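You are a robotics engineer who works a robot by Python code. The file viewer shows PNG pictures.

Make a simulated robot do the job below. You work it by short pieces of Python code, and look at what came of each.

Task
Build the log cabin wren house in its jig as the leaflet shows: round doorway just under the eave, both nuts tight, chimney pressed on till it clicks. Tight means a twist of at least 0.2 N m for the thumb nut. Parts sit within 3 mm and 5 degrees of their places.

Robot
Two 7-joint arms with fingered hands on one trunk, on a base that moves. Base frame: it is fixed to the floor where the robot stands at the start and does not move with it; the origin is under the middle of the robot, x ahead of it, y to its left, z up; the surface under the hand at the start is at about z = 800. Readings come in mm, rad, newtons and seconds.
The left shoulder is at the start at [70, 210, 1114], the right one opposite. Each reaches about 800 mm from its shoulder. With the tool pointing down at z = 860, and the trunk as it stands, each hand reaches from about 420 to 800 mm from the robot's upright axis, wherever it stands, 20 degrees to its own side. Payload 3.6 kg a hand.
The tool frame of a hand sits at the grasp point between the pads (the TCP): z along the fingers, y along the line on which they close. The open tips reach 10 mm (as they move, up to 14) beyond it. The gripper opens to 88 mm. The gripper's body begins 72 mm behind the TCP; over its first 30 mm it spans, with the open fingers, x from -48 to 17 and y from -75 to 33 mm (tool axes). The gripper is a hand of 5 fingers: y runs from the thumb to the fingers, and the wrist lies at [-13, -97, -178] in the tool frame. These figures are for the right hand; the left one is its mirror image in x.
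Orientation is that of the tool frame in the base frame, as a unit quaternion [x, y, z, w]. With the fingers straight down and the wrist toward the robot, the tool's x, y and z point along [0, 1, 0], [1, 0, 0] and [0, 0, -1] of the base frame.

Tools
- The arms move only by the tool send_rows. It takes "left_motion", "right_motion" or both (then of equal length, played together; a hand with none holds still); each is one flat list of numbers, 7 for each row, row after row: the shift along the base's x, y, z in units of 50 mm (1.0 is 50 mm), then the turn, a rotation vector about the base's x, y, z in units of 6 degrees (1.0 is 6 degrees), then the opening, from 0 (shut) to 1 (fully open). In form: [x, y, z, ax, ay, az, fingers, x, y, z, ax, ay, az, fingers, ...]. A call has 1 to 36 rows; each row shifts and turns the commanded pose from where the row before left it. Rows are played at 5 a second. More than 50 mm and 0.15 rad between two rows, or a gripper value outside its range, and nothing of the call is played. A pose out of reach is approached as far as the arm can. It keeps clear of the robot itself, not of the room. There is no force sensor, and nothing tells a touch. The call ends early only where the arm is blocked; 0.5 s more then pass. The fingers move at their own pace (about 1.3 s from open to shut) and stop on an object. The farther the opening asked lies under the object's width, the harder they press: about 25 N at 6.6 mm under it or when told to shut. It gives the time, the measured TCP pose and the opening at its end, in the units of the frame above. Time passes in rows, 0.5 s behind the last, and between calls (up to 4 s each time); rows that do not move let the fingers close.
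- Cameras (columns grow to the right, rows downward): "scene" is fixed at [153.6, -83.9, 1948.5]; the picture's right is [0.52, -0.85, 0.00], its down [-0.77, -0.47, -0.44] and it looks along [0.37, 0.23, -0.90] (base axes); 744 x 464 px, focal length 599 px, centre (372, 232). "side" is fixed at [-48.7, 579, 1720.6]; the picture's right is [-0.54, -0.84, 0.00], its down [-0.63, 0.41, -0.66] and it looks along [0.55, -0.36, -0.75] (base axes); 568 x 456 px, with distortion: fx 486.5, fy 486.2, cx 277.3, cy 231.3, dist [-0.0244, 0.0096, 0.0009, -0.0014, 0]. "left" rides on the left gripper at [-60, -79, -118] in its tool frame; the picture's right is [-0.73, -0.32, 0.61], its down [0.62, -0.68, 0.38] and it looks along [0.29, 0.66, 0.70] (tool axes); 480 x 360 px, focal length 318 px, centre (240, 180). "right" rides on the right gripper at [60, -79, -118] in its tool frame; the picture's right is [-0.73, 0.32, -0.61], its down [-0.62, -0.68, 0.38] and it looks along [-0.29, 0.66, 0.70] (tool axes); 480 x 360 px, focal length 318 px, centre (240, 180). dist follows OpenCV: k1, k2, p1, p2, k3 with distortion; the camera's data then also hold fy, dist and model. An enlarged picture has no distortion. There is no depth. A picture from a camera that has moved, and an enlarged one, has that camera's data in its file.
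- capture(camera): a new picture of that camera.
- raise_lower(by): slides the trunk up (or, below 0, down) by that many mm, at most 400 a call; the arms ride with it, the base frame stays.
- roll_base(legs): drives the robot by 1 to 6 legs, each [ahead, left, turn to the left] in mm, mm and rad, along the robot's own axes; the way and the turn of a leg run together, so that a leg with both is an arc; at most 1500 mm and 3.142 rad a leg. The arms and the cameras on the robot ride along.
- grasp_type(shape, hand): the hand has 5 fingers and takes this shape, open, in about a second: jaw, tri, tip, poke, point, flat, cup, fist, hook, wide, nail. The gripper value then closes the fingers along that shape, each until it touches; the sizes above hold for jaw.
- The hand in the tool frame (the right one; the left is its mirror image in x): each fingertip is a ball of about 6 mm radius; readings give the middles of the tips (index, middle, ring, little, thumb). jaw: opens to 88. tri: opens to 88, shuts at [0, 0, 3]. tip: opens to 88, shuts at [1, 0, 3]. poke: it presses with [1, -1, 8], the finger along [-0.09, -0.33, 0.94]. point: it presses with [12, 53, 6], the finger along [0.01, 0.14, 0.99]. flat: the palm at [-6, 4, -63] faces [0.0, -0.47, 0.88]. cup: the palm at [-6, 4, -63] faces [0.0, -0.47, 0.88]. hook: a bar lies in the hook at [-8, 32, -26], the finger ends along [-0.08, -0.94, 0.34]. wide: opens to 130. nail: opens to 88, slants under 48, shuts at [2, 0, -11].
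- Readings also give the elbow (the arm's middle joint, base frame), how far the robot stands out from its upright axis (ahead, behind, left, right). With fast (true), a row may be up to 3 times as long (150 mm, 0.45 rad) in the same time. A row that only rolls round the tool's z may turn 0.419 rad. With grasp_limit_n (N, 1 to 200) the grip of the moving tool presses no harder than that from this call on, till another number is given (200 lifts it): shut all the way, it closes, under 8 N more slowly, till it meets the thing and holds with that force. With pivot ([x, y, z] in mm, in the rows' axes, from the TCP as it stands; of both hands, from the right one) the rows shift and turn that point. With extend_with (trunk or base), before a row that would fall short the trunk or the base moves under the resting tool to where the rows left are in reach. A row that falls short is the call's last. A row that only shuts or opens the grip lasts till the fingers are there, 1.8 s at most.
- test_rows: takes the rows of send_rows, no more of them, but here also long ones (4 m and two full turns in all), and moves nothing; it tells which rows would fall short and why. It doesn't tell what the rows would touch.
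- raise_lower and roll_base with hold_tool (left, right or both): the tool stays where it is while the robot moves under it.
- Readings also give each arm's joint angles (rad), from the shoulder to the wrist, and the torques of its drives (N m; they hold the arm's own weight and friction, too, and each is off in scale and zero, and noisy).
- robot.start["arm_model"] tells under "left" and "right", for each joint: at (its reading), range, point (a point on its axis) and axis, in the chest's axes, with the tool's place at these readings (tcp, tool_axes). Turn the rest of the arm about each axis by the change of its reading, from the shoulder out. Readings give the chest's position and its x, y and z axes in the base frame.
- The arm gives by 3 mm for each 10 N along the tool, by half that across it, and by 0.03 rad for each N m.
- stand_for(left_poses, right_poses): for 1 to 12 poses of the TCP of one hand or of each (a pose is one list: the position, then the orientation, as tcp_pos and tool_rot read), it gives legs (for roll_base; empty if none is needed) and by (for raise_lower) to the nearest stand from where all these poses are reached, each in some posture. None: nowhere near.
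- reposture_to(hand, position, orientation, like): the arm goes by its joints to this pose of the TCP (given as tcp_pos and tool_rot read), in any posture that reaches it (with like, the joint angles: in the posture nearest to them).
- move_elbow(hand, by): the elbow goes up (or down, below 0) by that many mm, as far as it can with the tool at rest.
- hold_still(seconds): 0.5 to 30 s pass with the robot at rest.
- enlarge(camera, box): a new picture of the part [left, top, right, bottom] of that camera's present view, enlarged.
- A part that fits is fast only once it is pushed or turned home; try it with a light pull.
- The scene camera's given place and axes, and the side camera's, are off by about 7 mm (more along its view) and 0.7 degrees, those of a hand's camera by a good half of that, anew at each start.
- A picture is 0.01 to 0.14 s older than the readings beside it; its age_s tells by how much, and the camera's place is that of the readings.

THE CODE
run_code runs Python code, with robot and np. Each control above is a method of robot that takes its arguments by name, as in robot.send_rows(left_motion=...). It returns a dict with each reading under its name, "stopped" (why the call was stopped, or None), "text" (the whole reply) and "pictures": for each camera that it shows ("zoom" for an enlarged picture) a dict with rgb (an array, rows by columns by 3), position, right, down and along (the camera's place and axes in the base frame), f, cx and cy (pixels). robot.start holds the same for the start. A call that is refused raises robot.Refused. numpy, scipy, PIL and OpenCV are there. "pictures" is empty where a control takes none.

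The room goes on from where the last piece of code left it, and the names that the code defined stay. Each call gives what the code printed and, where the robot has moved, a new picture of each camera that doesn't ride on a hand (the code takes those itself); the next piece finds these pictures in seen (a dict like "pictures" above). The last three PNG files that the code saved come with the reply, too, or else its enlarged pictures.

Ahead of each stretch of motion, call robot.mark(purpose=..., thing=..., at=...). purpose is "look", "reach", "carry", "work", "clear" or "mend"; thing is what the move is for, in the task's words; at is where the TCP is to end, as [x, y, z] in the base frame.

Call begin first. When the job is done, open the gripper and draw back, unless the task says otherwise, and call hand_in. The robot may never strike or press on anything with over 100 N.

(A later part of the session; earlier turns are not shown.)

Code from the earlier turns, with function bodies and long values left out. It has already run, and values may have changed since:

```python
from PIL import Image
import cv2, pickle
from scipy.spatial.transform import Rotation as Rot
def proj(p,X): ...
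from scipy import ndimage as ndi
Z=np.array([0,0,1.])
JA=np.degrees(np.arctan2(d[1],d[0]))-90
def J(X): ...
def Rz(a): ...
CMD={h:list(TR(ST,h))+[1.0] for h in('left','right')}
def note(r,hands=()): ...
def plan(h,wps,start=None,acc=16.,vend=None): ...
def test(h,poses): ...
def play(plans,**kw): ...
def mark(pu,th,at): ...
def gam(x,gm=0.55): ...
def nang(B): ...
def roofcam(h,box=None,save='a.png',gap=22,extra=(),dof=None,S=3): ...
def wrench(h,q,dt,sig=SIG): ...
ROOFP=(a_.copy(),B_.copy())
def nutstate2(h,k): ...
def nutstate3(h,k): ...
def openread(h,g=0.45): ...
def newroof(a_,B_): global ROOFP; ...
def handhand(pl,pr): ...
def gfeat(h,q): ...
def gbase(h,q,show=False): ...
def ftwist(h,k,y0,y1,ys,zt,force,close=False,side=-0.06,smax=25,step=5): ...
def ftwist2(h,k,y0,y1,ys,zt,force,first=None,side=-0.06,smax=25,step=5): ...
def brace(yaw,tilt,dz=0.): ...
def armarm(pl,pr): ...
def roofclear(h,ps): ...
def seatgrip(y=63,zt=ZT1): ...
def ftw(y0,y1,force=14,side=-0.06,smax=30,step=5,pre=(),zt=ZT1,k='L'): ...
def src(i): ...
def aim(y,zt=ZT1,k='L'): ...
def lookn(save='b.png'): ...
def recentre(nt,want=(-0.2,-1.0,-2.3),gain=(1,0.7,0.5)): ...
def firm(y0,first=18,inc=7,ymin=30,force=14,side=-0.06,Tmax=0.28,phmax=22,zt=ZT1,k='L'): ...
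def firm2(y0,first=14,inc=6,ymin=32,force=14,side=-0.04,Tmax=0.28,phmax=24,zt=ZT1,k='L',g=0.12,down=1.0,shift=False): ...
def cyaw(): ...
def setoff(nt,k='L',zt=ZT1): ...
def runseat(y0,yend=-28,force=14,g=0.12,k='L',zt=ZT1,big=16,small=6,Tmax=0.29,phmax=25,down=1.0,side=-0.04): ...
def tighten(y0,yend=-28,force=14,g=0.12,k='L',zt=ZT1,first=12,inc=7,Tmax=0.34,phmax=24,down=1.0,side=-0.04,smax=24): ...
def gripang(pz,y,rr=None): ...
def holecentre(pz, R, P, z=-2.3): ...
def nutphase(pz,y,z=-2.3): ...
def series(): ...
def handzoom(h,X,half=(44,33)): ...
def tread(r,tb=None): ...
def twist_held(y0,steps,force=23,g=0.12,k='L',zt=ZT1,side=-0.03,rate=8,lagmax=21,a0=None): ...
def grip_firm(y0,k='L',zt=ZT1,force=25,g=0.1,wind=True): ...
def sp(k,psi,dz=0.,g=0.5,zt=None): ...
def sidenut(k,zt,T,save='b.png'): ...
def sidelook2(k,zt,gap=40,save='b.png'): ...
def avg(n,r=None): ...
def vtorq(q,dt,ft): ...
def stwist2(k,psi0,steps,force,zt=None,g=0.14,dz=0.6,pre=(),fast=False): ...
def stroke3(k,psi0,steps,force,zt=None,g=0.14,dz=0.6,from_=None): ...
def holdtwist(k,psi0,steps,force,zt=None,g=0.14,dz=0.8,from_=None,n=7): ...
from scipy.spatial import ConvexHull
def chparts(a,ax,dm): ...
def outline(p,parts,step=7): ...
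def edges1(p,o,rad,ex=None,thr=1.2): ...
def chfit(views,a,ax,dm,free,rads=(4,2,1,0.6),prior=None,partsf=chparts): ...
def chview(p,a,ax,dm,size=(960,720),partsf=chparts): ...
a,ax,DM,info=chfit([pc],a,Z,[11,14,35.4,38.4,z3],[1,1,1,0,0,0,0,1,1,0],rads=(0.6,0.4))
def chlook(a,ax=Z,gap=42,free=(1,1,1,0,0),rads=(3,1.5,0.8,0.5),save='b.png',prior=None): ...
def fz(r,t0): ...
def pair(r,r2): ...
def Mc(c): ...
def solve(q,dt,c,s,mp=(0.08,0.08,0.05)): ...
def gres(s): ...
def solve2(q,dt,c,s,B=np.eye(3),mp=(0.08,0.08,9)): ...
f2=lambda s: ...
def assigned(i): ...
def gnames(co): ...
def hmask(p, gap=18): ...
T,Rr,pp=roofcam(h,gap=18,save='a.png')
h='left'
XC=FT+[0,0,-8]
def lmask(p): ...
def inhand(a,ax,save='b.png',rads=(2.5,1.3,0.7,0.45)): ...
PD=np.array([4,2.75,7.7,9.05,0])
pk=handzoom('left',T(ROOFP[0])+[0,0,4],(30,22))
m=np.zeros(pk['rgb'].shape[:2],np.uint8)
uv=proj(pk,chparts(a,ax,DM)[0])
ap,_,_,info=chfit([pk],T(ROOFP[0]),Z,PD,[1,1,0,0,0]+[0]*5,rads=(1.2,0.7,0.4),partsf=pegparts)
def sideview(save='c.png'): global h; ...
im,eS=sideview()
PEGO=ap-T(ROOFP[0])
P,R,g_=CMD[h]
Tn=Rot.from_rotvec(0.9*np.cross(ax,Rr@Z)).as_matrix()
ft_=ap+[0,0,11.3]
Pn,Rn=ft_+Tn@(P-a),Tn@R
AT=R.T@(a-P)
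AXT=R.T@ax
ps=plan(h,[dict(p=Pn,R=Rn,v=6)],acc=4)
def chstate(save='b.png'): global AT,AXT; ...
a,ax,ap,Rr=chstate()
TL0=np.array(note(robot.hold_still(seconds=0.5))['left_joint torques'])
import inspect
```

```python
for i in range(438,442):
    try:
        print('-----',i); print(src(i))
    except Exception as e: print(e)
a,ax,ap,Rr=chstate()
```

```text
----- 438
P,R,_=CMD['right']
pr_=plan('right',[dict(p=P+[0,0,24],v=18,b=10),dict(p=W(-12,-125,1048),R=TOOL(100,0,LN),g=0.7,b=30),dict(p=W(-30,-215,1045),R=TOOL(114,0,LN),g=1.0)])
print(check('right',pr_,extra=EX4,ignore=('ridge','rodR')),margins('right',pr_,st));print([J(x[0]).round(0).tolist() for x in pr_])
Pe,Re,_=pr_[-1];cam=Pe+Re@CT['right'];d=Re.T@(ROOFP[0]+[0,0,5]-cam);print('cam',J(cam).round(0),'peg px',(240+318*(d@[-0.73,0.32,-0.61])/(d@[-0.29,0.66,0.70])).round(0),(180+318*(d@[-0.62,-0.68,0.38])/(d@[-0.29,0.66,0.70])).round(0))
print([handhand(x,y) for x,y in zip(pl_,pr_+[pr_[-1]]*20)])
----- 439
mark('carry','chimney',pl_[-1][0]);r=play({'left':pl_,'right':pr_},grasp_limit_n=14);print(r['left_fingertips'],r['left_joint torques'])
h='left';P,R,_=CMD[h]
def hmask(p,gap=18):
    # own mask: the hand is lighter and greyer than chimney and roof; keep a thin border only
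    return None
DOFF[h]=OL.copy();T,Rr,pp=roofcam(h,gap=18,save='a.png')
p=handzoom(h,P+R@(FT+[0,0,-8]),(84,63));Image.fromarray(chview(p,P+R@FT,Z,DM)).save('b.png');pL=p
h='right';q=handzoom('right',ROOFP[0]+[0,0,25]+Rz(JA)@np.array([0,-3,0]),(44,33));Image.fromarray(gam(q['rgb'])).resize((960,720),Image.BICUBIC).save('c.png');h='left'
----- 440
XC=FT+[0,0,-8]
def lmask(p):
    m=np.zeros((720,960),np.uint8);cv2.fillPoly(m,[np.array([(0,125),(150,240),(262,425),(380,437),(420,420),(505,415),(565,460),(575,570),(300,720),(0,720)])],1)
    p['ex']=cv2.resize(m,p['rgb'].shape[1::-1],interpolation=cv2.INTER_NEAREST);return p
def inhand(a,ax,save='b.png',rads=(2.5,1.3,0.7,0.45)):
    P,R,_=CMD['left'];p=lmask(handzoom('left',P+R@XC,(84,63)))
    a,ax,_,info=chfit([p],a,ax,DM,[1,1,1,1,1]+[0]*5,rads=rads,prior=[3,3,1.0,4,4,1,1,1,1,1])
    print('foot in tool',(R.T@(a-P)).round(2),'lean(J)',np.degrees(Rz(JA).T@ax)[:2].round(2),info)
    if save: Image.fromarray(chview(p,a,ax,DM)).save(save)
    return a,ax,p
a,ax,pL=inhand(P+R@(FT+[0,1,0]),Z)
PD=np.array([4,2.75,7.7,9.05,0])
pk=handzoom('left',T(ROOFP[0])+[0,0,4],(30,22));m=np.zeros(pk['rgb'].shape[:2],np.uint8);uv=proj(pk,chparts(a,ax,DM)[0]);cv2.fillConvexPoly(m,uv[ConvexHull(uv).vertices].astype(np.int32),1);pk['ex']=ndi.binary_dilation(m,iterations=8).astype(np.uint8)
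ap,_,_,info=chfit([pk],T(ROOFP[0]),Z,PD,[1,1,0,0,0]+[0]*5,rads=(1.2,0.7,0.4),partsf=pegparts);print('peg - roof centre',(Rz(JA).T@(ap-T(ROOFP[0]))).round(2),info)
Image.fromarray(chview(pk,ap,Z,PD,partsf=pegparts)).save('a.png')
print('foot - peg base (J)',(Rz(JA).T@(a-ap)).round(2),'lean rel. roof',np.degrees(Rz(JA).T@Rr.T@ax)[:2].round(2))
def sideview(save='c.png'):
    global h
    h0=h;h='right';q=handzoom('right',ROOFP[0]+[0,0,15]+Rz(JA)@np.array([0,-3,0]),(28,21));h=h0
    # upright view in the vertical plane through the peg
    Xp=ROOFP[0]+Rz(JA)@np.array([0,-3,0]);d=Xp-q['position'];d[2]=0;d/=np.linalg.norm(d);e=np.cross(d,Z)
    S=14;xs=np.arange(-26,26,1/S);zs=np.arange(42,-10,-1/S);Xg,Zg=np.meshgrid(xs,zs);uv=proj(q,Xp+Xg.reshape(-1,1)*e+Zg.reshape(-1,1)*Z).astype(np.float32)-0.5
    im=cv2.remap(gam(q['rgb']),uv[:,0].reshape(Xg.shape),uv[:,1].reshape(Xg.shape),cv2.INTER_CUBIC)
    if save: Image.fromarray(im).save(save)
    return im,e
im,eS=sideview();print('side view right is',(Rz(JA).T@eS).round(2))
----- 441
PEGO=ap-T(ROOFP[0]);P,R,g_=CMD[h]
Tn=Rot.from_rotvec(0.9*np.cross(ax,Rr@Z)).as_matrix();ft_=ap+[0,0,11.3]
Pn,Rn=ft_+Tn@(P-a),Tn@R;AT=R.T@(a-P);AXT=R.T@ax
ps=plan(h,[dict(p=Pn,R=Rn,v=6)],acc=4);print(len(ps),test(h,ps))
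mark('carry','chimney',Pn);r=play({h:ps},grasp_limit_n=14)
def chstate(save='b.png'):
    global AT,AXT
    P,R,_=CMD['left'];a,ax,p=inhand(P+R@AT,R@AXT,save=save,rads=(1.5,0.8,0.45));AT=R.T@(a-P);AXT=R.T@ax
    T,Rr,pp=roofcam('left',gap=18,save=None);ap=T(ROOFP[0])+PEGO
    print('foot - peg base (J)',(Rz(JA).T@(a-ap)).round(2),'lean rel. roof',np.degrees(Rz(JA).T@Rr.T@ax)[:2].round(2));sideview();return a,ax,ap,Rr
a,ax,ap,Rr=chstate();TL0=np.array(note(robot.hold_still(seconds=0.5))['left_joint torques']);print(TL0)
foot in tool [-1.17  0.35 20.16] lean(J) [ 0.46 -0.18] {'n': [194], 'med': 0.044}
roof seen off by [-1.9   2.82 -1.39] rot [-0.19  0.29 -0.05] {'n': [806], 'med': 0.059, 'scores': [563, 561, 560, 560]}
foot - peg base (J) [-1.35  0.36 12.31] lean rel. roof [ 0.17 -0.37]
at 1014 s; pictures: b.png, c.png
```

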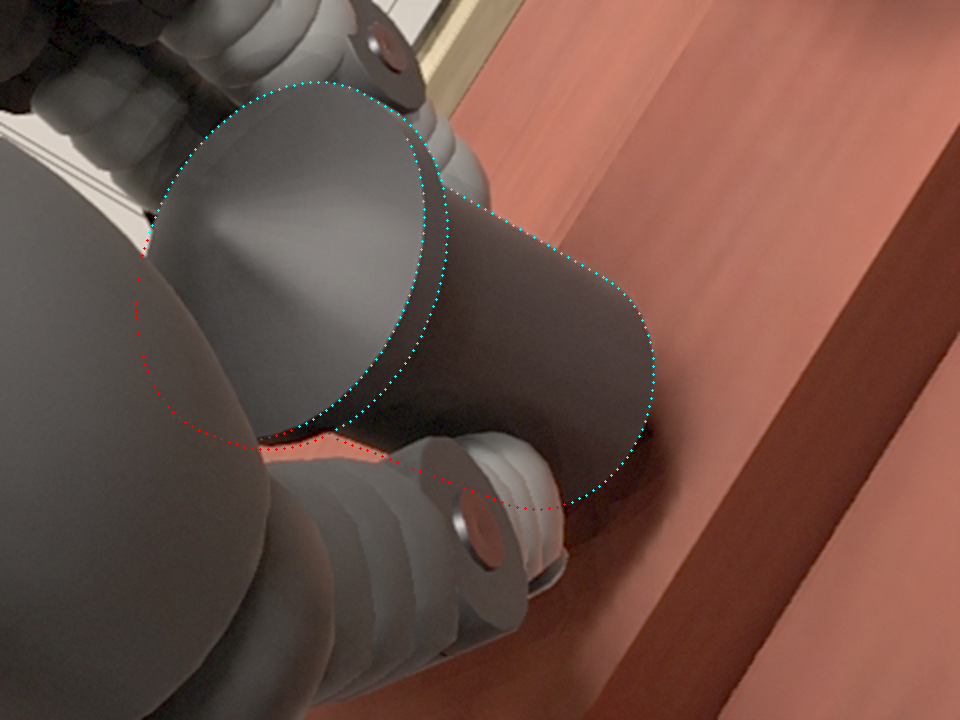

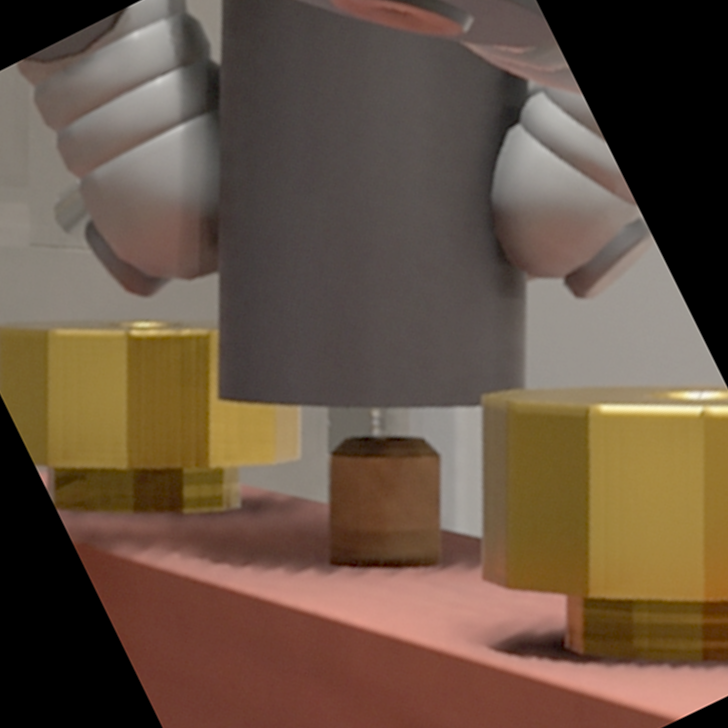

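```python
h='left';P,R,g_=CMD[h]
d=Rz(JA)@np.array([1.0,-0.3,0])
ps=plan(h,[dict(p=P+d+[0,0,-1.3],v=3,b=0.6),dict(p=P+d+[0,0,-6.5],v=3)],acc=3);print(len(ps))
mark('work','chimney',P+d+[0,0,-12]);r=play({h:ps},grasp_limit_n=14);fz(r,TL0)
a,ax,ap,Rr=chstate()
```

```text
4
left t 1015.6 tcpJ [   2.3    3.4 1028.9] err [ 3.9 -1.1  0.3] rot [0.39 0.28 0.2 ] gap 13.0 q [ 1.87  0.51 -1.85  1.88  1.18 -0.99  1.13] marg 0.42 elbowJ [-186.  329. 1258.] chest z 1184.3
   F(tool) [-0.4 -0.8  0.2] tcp z 1028.9 tips [[-7.0, 11.6, 3.2], [8.6, 9.0, 2.0], [1.1, -10.2, 1.6]] R 11.9 gap 13.0
foot in tool [-2.21 -0.17 20.13] lean(J) [ 2.13 -0.29] {'n': [201], 'med': 0.046}
roof seen off by [-2.36  2.14 -1.1 ] rot [-0.24  0.29 -0.13] {'n': [827], 'med': 0.071, 'scores': [557, 556, 552, 551]}
foot - peg base (J) [-0.81  0.01  5.56] lean rel. roof [ 1.84 -0.53]
at 1016 s; pictures: scene, side, b.png, c.png
```

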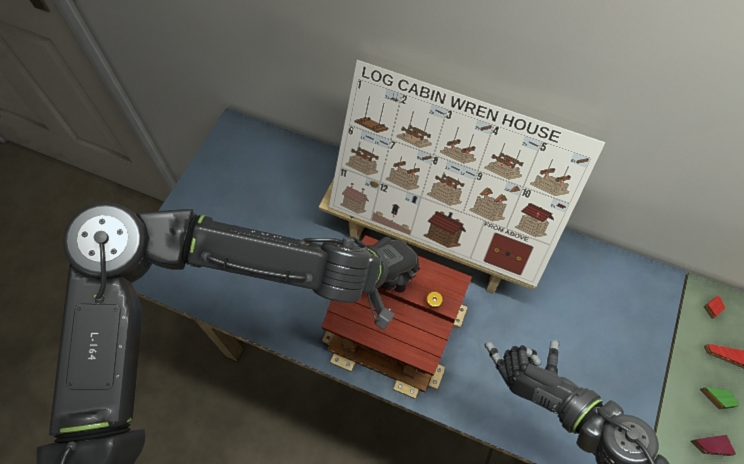

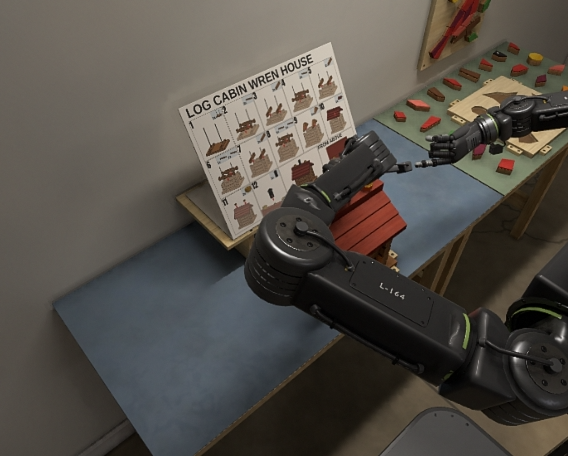

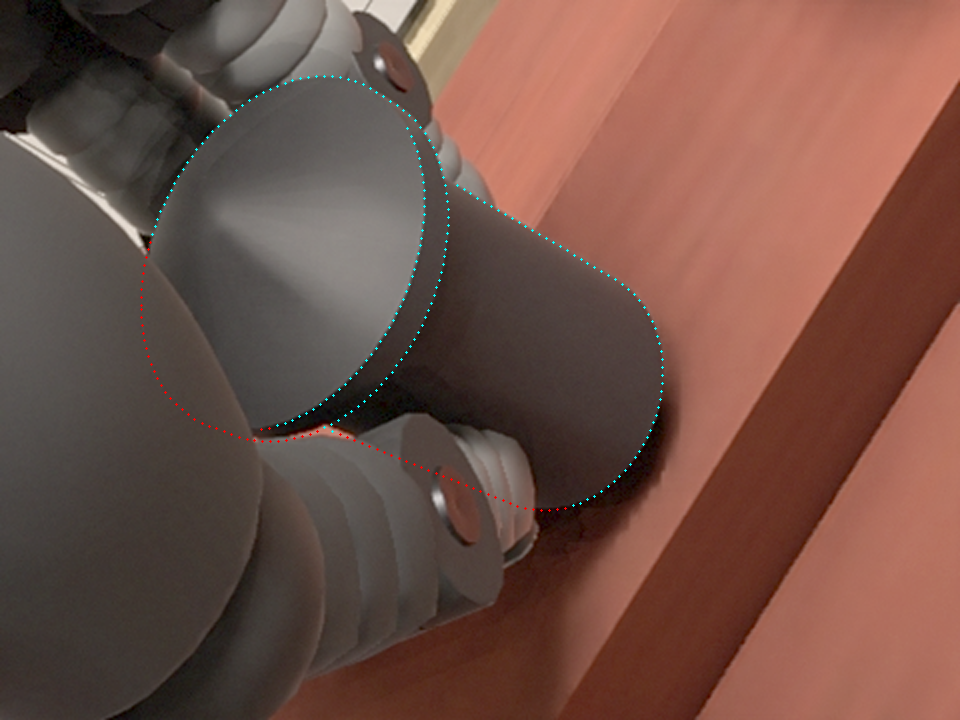

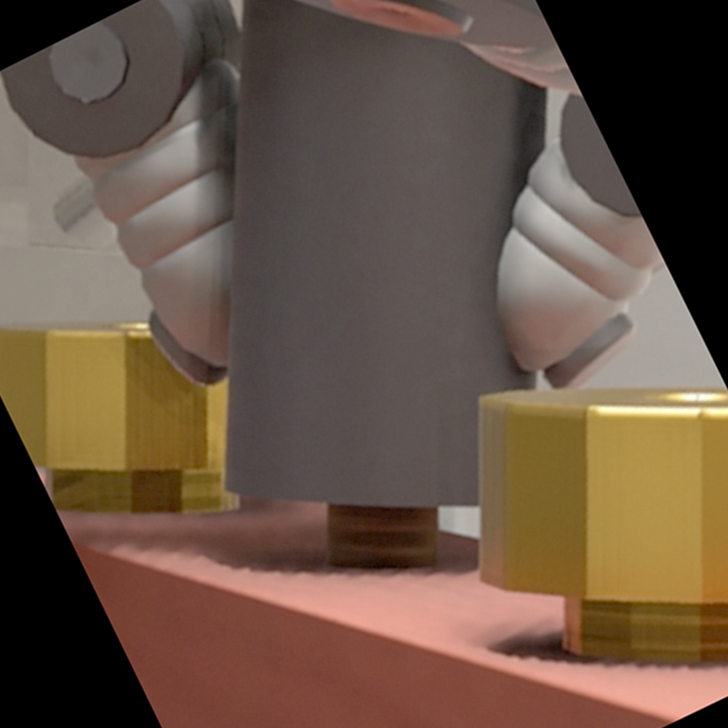

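```python
P,R,g_=CMD[h]
ps=plan(h,[dict(p=P+Rz(JA)@np.array([-0.6,0,0])+[0,0,-6.0],v=3)],acc=3);print(len(ps))
r=play({h:ps},grasp_limit_n=14);fz(r,TL0)
a,ax,ap,Rr=chstate()
```

```text
3
left t 1016.9 tcpJ [   4.     4.1 1023.5] err [ 6.1 -0.4  0.9] rot [ 0.19 -0.09  0.27] gap 10.9 q [ 1.86  0.51 -1.86  1.89  1.17 -0.99  1.14] marg 0.43 elbowJ [-182.  328. 1255.] chest z 1184.3
   F(tool) [-1.4  0.4  4.3] tcp z 1023.5 tips [[-8.4, 11.8, 3.2], [8.2, 6.4, 2.1], [1.1, -10.2, 1.6]] R 12.0 gap 10.9
foot in tool [-2.17  0.49 20.11] lean(J) [-0.16 -0.19] {'n': [193], 'med': 0.051}
roof seen off by [-3.04  1.88 -2.01] rot [-0.29  0.27 -0.09] {'n': [810], 'med': 0.078, 'scores': [573, 572, 567, 566]}
foot - peg base (J) [-0.11  0.04  0.49] lean rel. roof [-0.43 -0.48]
at 1017 s; pictures: scene, side, b.png, c.png
```

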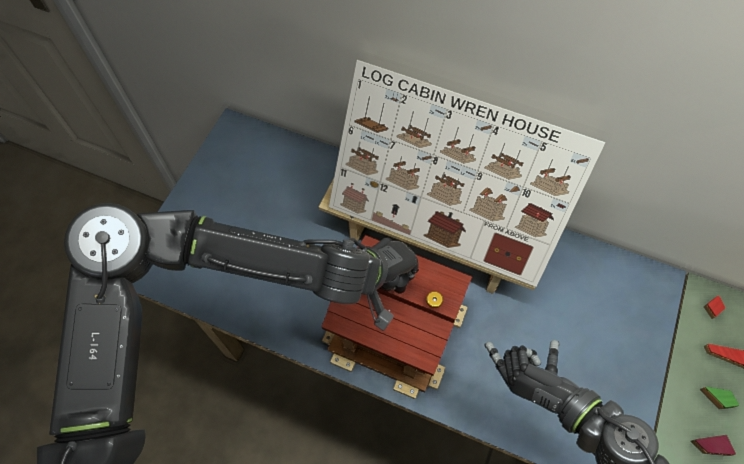

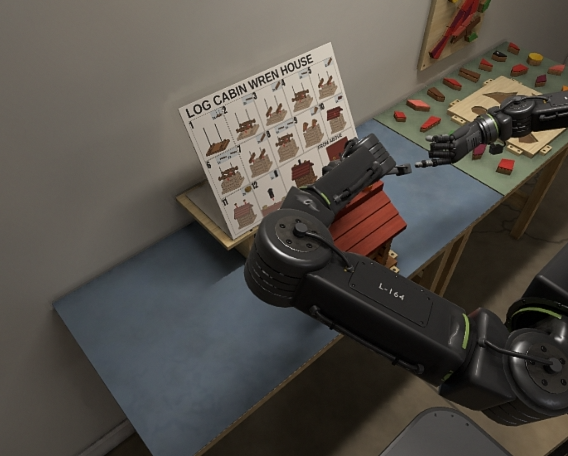

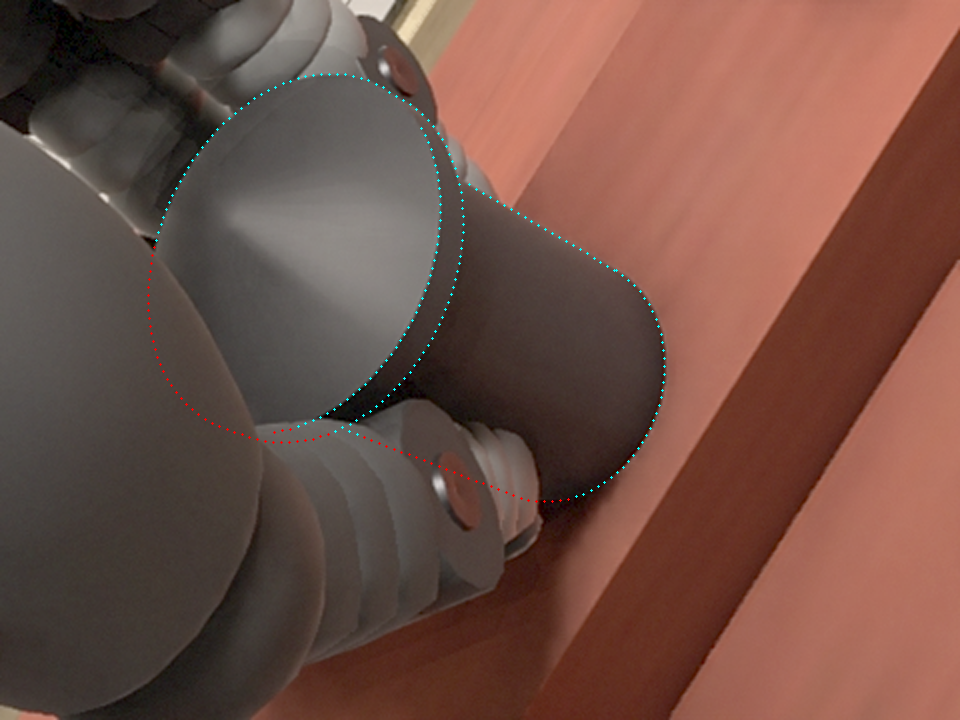

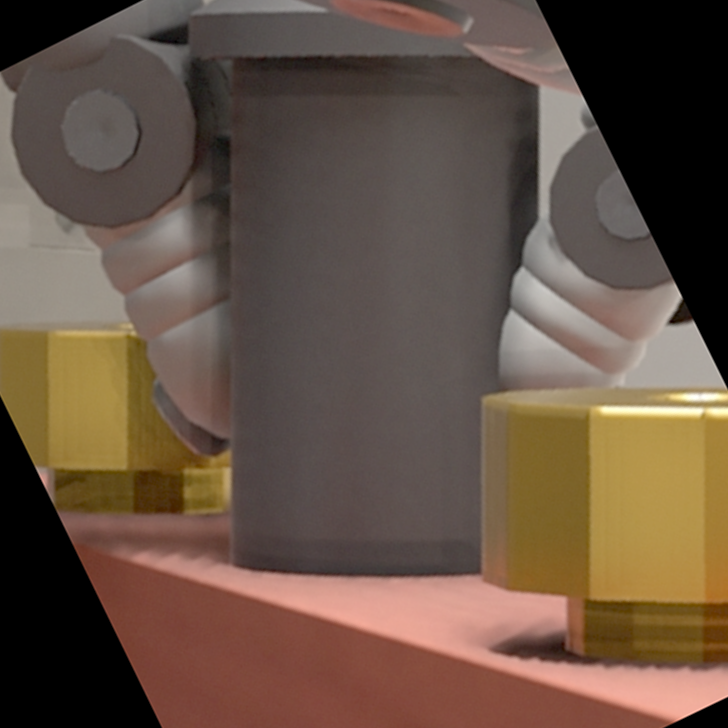

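```python
imA,_=sideview(None)
P,R,g_=CMD[h];PSEAT=P.copy()
ps=plan(h,[dict(p=P+[0,0,-3.5],v=2)],acc=2);print(len(ps))
r=play({h:ps},grasp_limit_n=14);fz(r,TL0)
a,ax,ap,Rr=chstate();imB,_=sideview(None)
Image.fromarray(np.hstack([cv2.resize(x[480:680,180:560],None,fx=1.5,fy=3,interpolation=cv2.INTER_CUBIC) for x in (imA,imB)])).save('a.png')
```

```text
3
left t 1018.1 tcpJ [   4.2    3.8 1021.2] err [ 6.4 -0.6  2.1] rot [0.14 0.01 0.11] gap 8.6 q [ 1.85  0.51 -1.86  1.88  1.16 -0.98  1.14] marg 0.43 elbowJ [-181.  329. 1252.] chest z 1184.3
   F(tool) [-2.4  0.8 11.3] tcp z 1021.2 tips [[-7.5, 11.7, 3.4], [7.6, 6.4, 0.8], [2.8, -9.5, 2.0]] R 11.8 gap 8.6
foot in tool [-2.47  0.75 18.59] lean(J) [-0.14 -0.11] {'n': [200], 'med': 0.04}
roof seen off by [-3.05  1.52 -3.78] rot [-0.15  0.27 -0.17] {'n': [750], 'med': 0.056, 'scores': [535, 535, 533, 532]}
foot - peg base (J) [-0.01  0.04  0.3 ] lean rel. roof [-0.41 -0.26]
at 1018 s; pictures: scene, side, b.png, c.png, a.png
```

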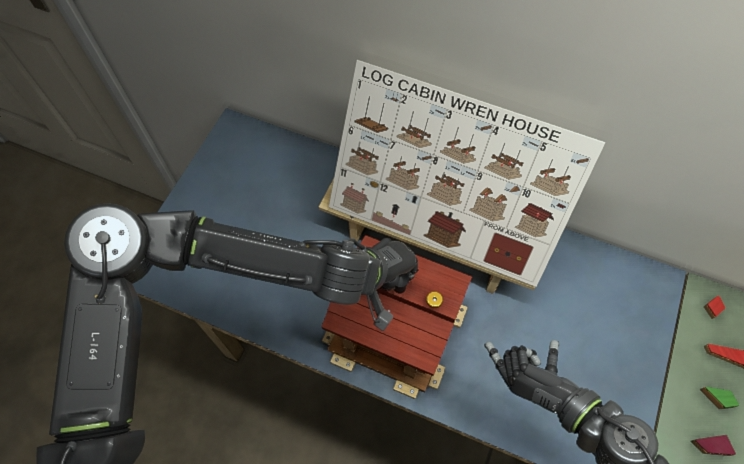

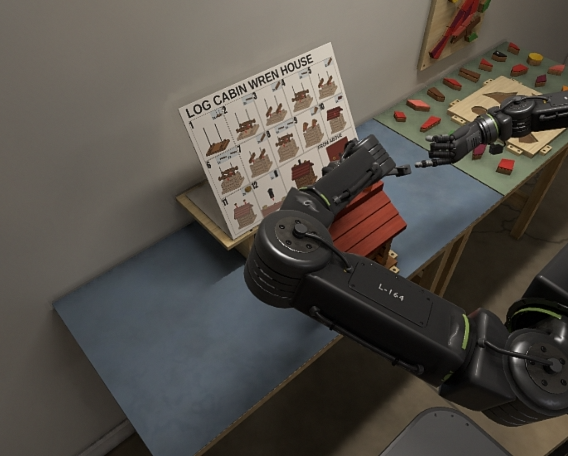

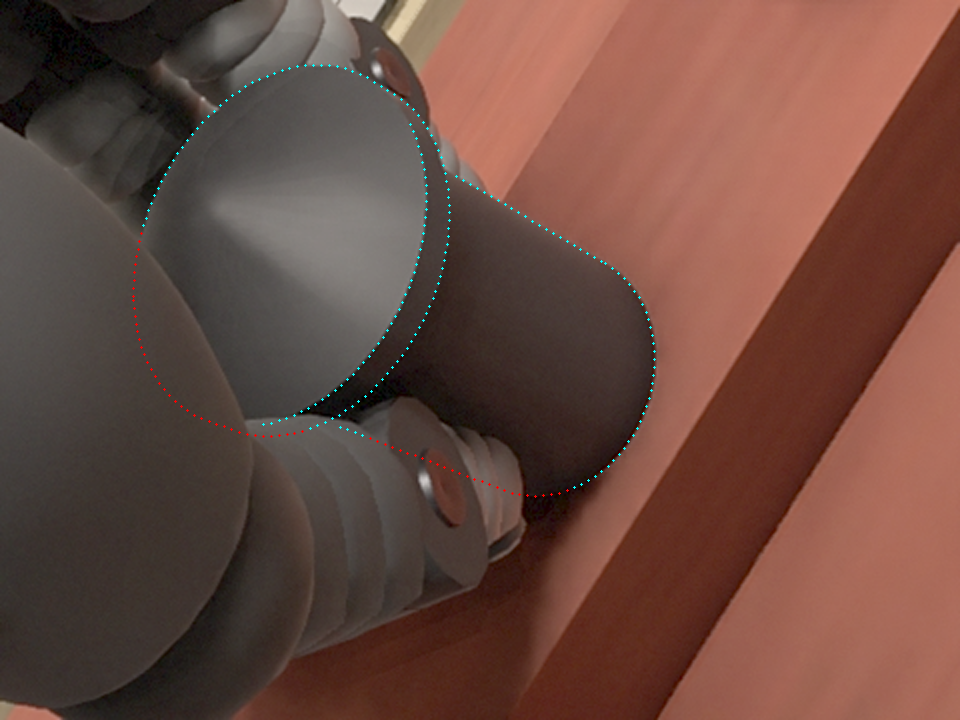

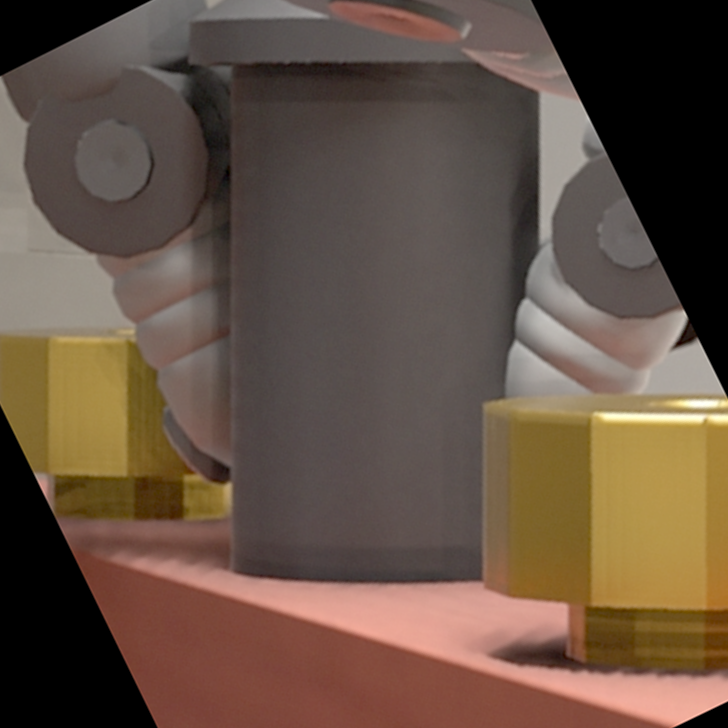

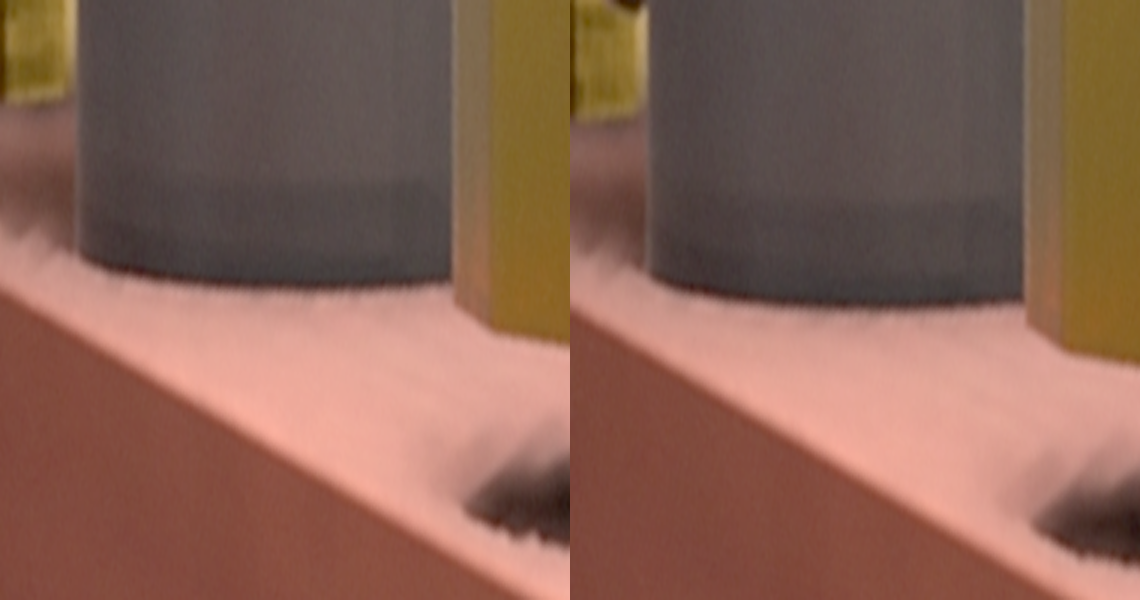

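```python
P,R,g_=CMD[h]
ps=plan(h,[dict(p=P+[0,0,4.5],v=2.5)],acc=2.5);print(len(ps))
mark('work','chimney',P+[0,0,4.5]);r=play({h:ps},grasp_limit_n=14);fz(r,TL0)
a,ax,ap,Rr=chstate();imC,_=sideview(None)
Image.fromarray(np.hstack([cv2.resize(x[480:680,180:560],None,fx=1.5,fy=3,interpolation=cv2.INTER_CUBIC) for x in (imB,imC)])).save('a.png')
```

```text
3
left t 1019.4 tcpJ [   3.     4.6 1022.4] err [ 5.2  0.1 -1.2] rot [0.29 0.22 0.2 ] gap 8.6 q [ 1.86  0.51 -1.86  1.88  1.17 -0.99  1.13] marg 0.42 elbowJ [-182.  330. 1256.] chest z 1183.8
   F(tool) [-3.5  0.3 -0.1] tcp z 1022.4 tips [[-7.0, 12.1, 4.7], [7.0, 6.9, 2.4], [0.3, -10.8, 2.0]] R 12.0 gap 8.6
foot in tool [-2.8   0.23 19.39] lean(J) [-0.29 -0.1 ] {'n': [196], 'med': 0.042}
roof seen off by [-3.66  1.49 -0.12] rot [-0.21  0.25 -0.15] {'n': [808], 'med': 0.081, 'scores': [569, 569, 569, 568]}
foot - peg base (J) [ 0.   -0.02  0.33] lean rel. roof [-0.54 -0.31]
at 1019 s; pictures: scene, side, b.png, c.png, a.png
```

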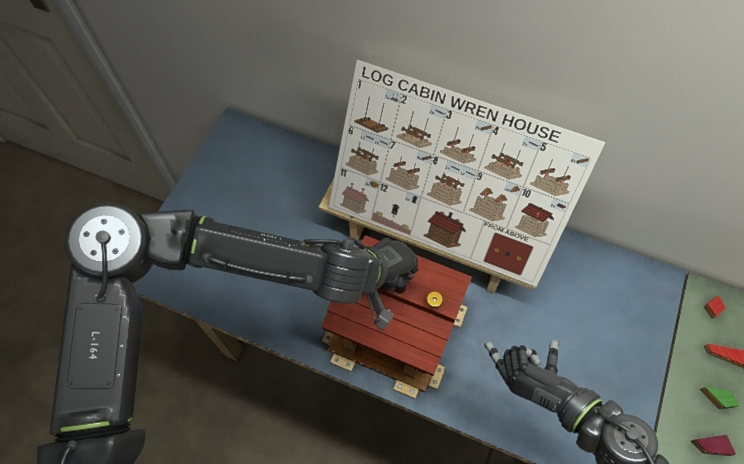

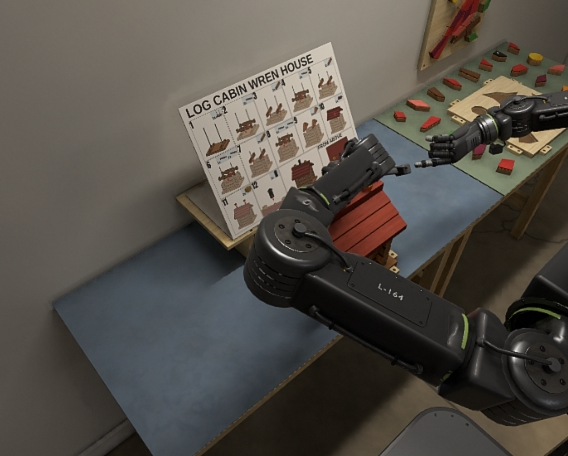

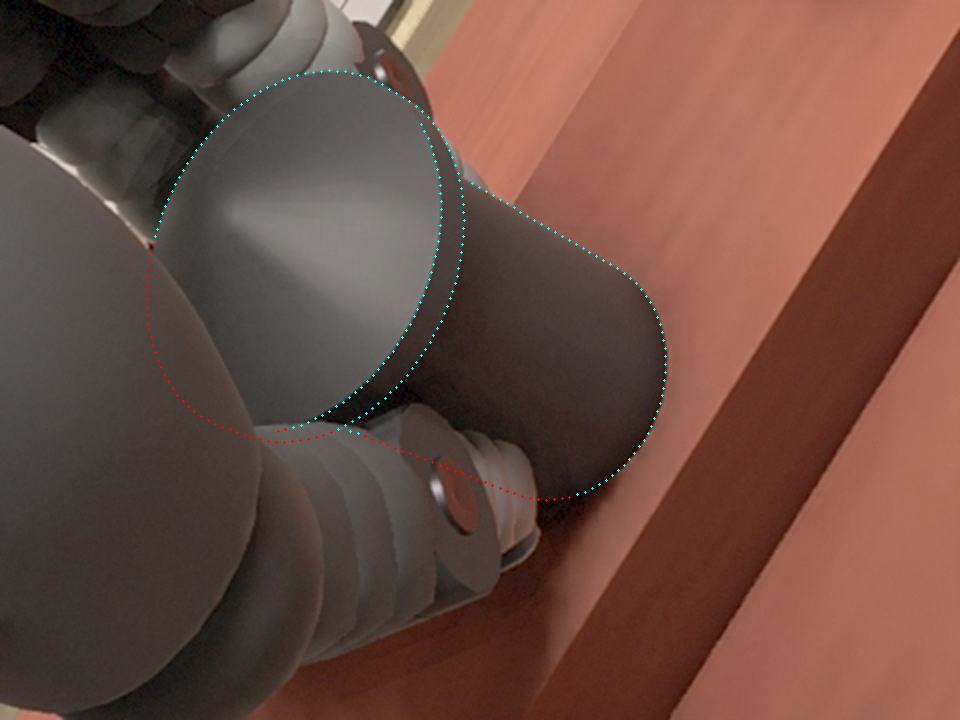

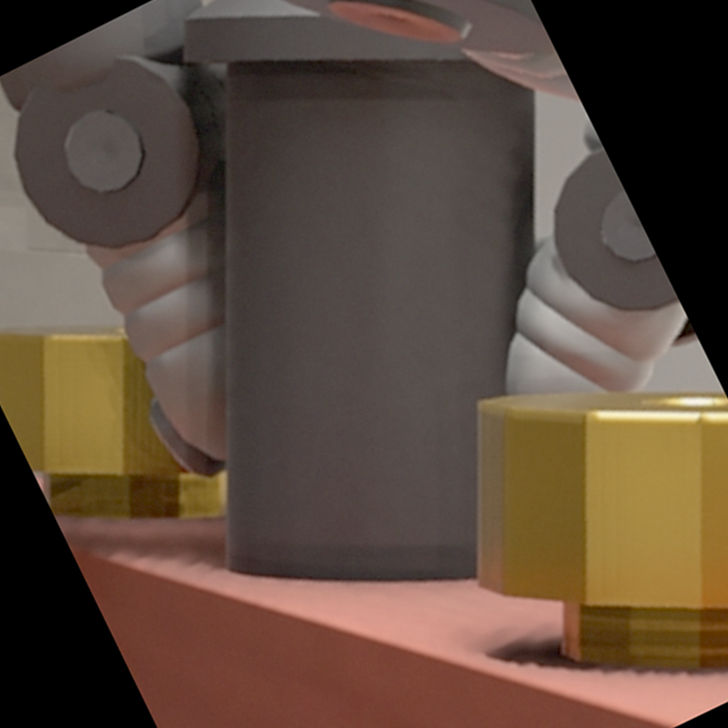

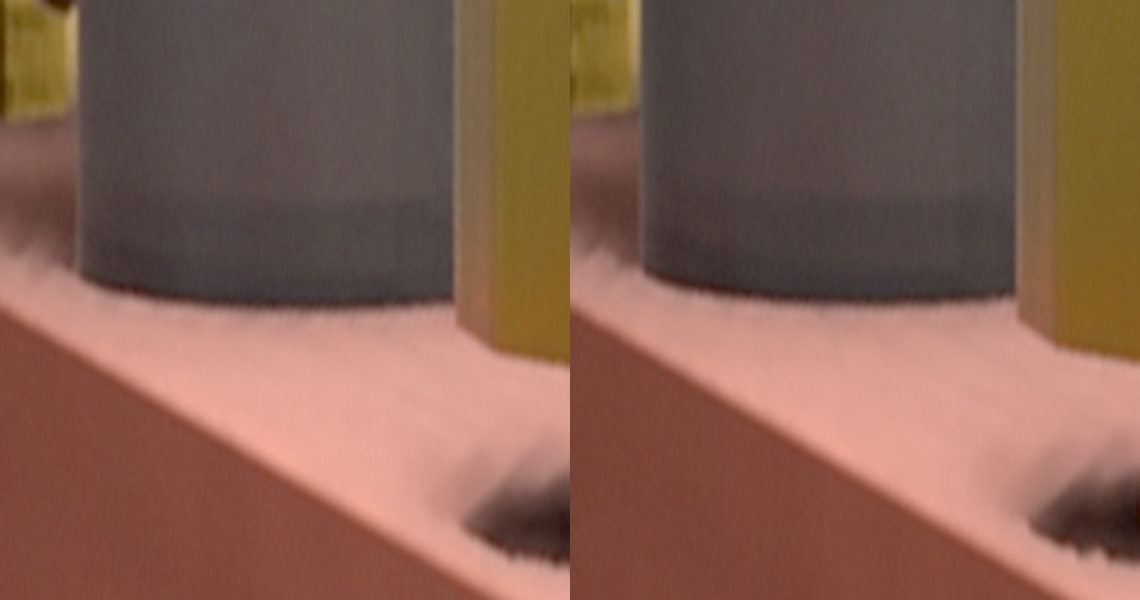

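```python
P,R,g_=CMD[h]
ps=plan(h,[dict(p=P+[0,0,2.2]+0.3*R[:,0],v=2)],acc=2.5);print(len(ps))
r=play({h:ps},grasp_limit_n=14);fz(r,TL0)
a,ax,ap,Rr=chstate();imD,_=sideview(None)
Image.fromarray(np.hstack([cv2.resize(x[480:680,180:560],None,fx=1.5,fy=3,interpolation=cv2.INTER_CUBIC) for x in (imC,imD)])).save('a.png')
```

```text
2
left t 1020.4 tcpJ [   2.3    3.9 1024.2] err [ 4.3 -0.8 -1.6] rot [0.44 0.18 0.2 ] gap 8.1 q [ 1.86  0.51 -1.85  1.88  1.17 -0.99  1.13] marg 0.42 elbowJ [-182.  330. 1256.] chest z 1183.9
   F(tool) [-3.6 -0.  -3.1] tcp z 1024.2 tips [[-7.9, 11.3, 3.5], [6.4, 8.3, 1.4], [0.5, -10.6, 2.5]] R 11.8 gap 8.1
foot in tool [-2.32 -0.17 20.35] lean(J) [-0.35 -0.15] {'n': [189], 'med': 0.044}
roof seen off by [-3.58  2.26  1.  ] rot [-0.29  0.15 -0.02] {'n': [825], 'med': 0.067, 'scores': [568, 568, 567, 565]}
foot - peg base (J) [-0.1   0.06  0.44] lean rel. roof [-0.5  -0.44]
at 1020 s; pictures: scene, side, b.png, c.png, a.png
```

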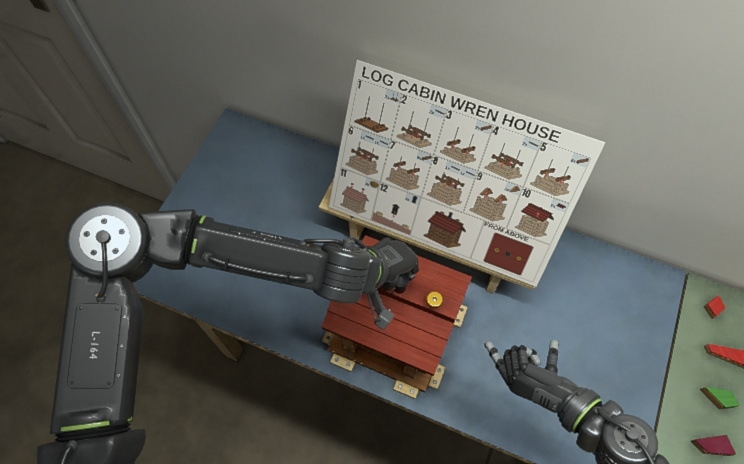

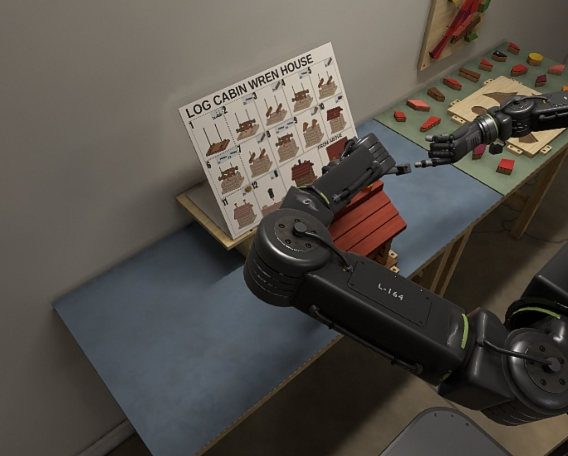

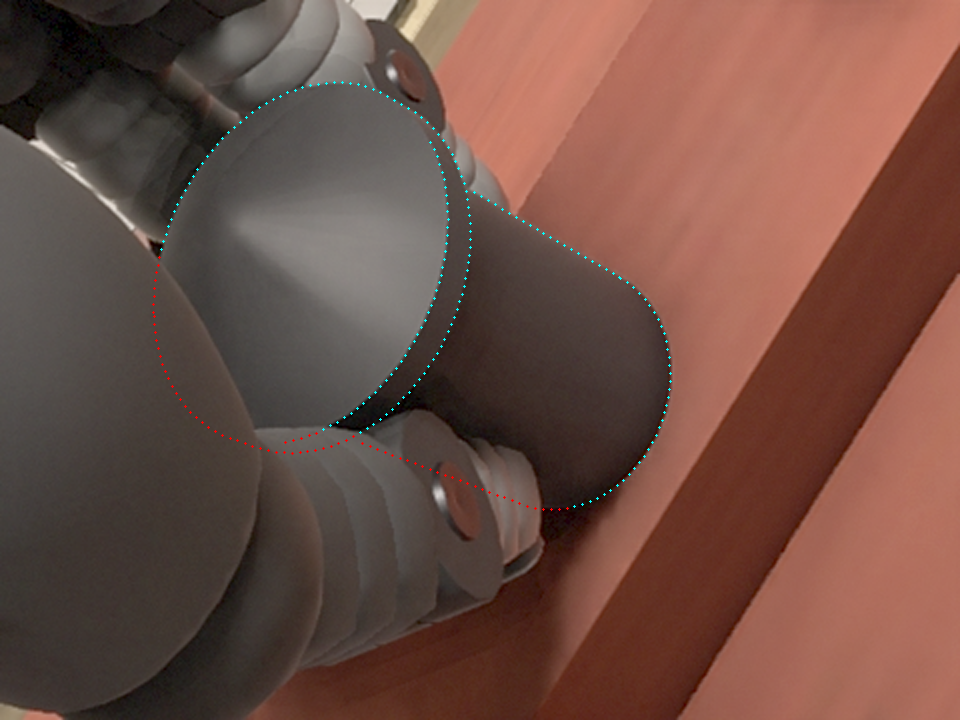

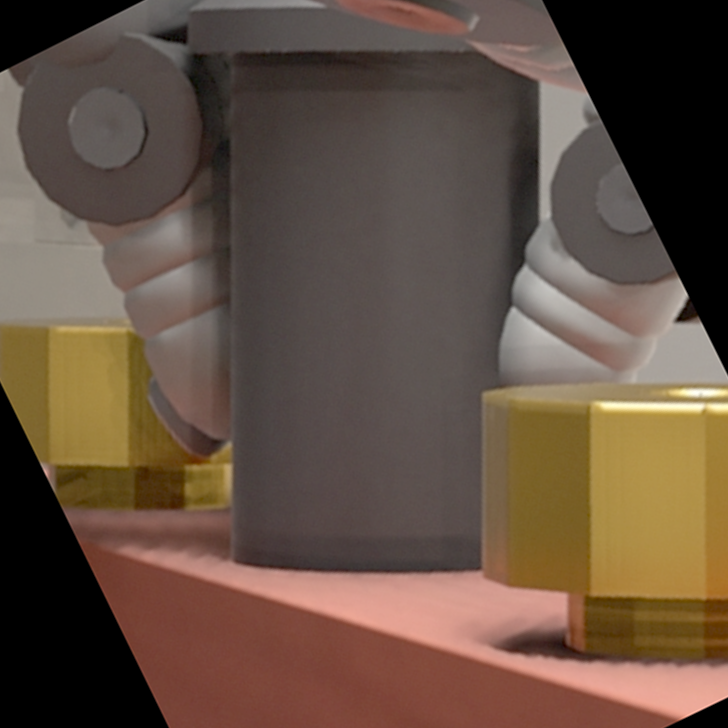

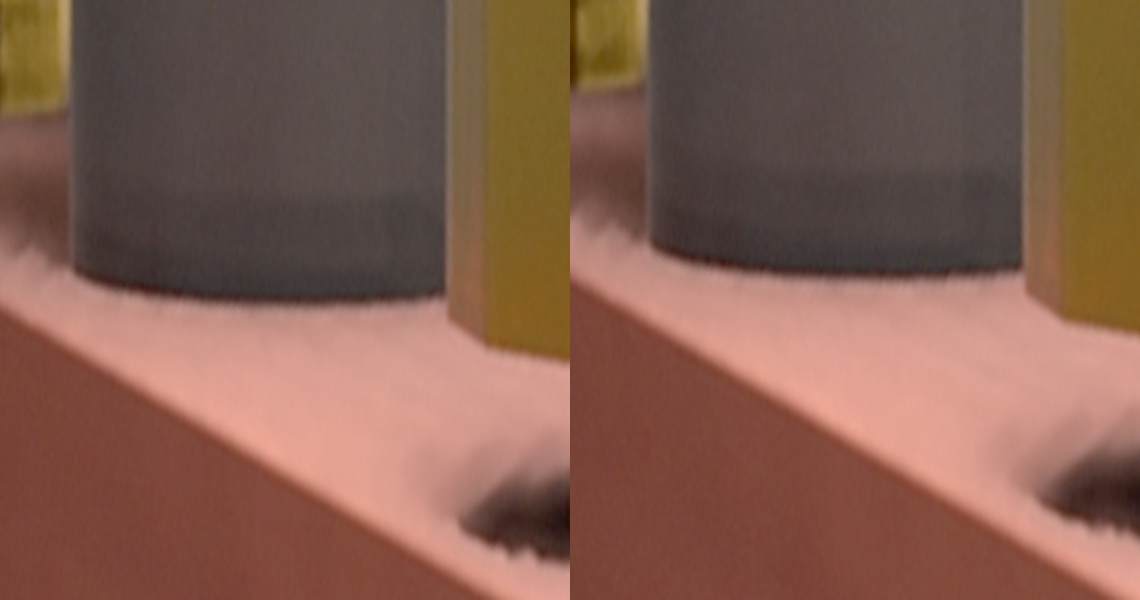

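```python
P,R,g_=CMD[h]
ps=plan(h,[dict(p=P+[0,0,2.0]+0.3*R[:,0],v=2)],acc=2.5);print(len(ps))
r=play({h:ps},grasp_limit_n=14);fz(r,TL0)
a,ax,ap,Rr=chstate();imE,_=sideview(None)
Image.fromarray(np.hstack([cv2.resize(x[480:680,180:560],None,fx=1.5,fy=3,interpolation=cv2.INTER_CUBIC) for x in (imD,imE)])).save('a.png')
```

```text
2
left t 1021.5 tcpJ [   3.8    3.2 1026.9] err [ 5.7 -1.8 -0.9] rot [0.13 0.27 0.1 ] gap 8.7 q [ 1.86  0.51 -1.85  1.88  1.18 -0.99  1.13] marg 0.42 elbowJ [-182.  329. 1259.] chest z 1183.9
   F(tool) [-2.8  0.4 -2.6] tcp z 1026.9 tips [[-7.9, 11.3, 3.5], [7.5, 9.2, 3.2], [2.0, -10.1, 2.8]] R 11.9 gap 8.7
foot in tool [-2.08  0.27 22.59] lean(J) [-0.37 -0.14] {'n': [189], 'med': 0.034}
roof seen off by [-2.82  2.51  0.59] rot [-0.29  0.19 -0.06] {'n': [827], 'med': 0.078, 'scores': [565, 564, 564, 564]}
foot - peg base (J) [-0.21  0.06  0.61] lean rel. roof [-0.56 -0.43]
at 1021 s; pictures: scene, side, b.png, c.png, a.png
```

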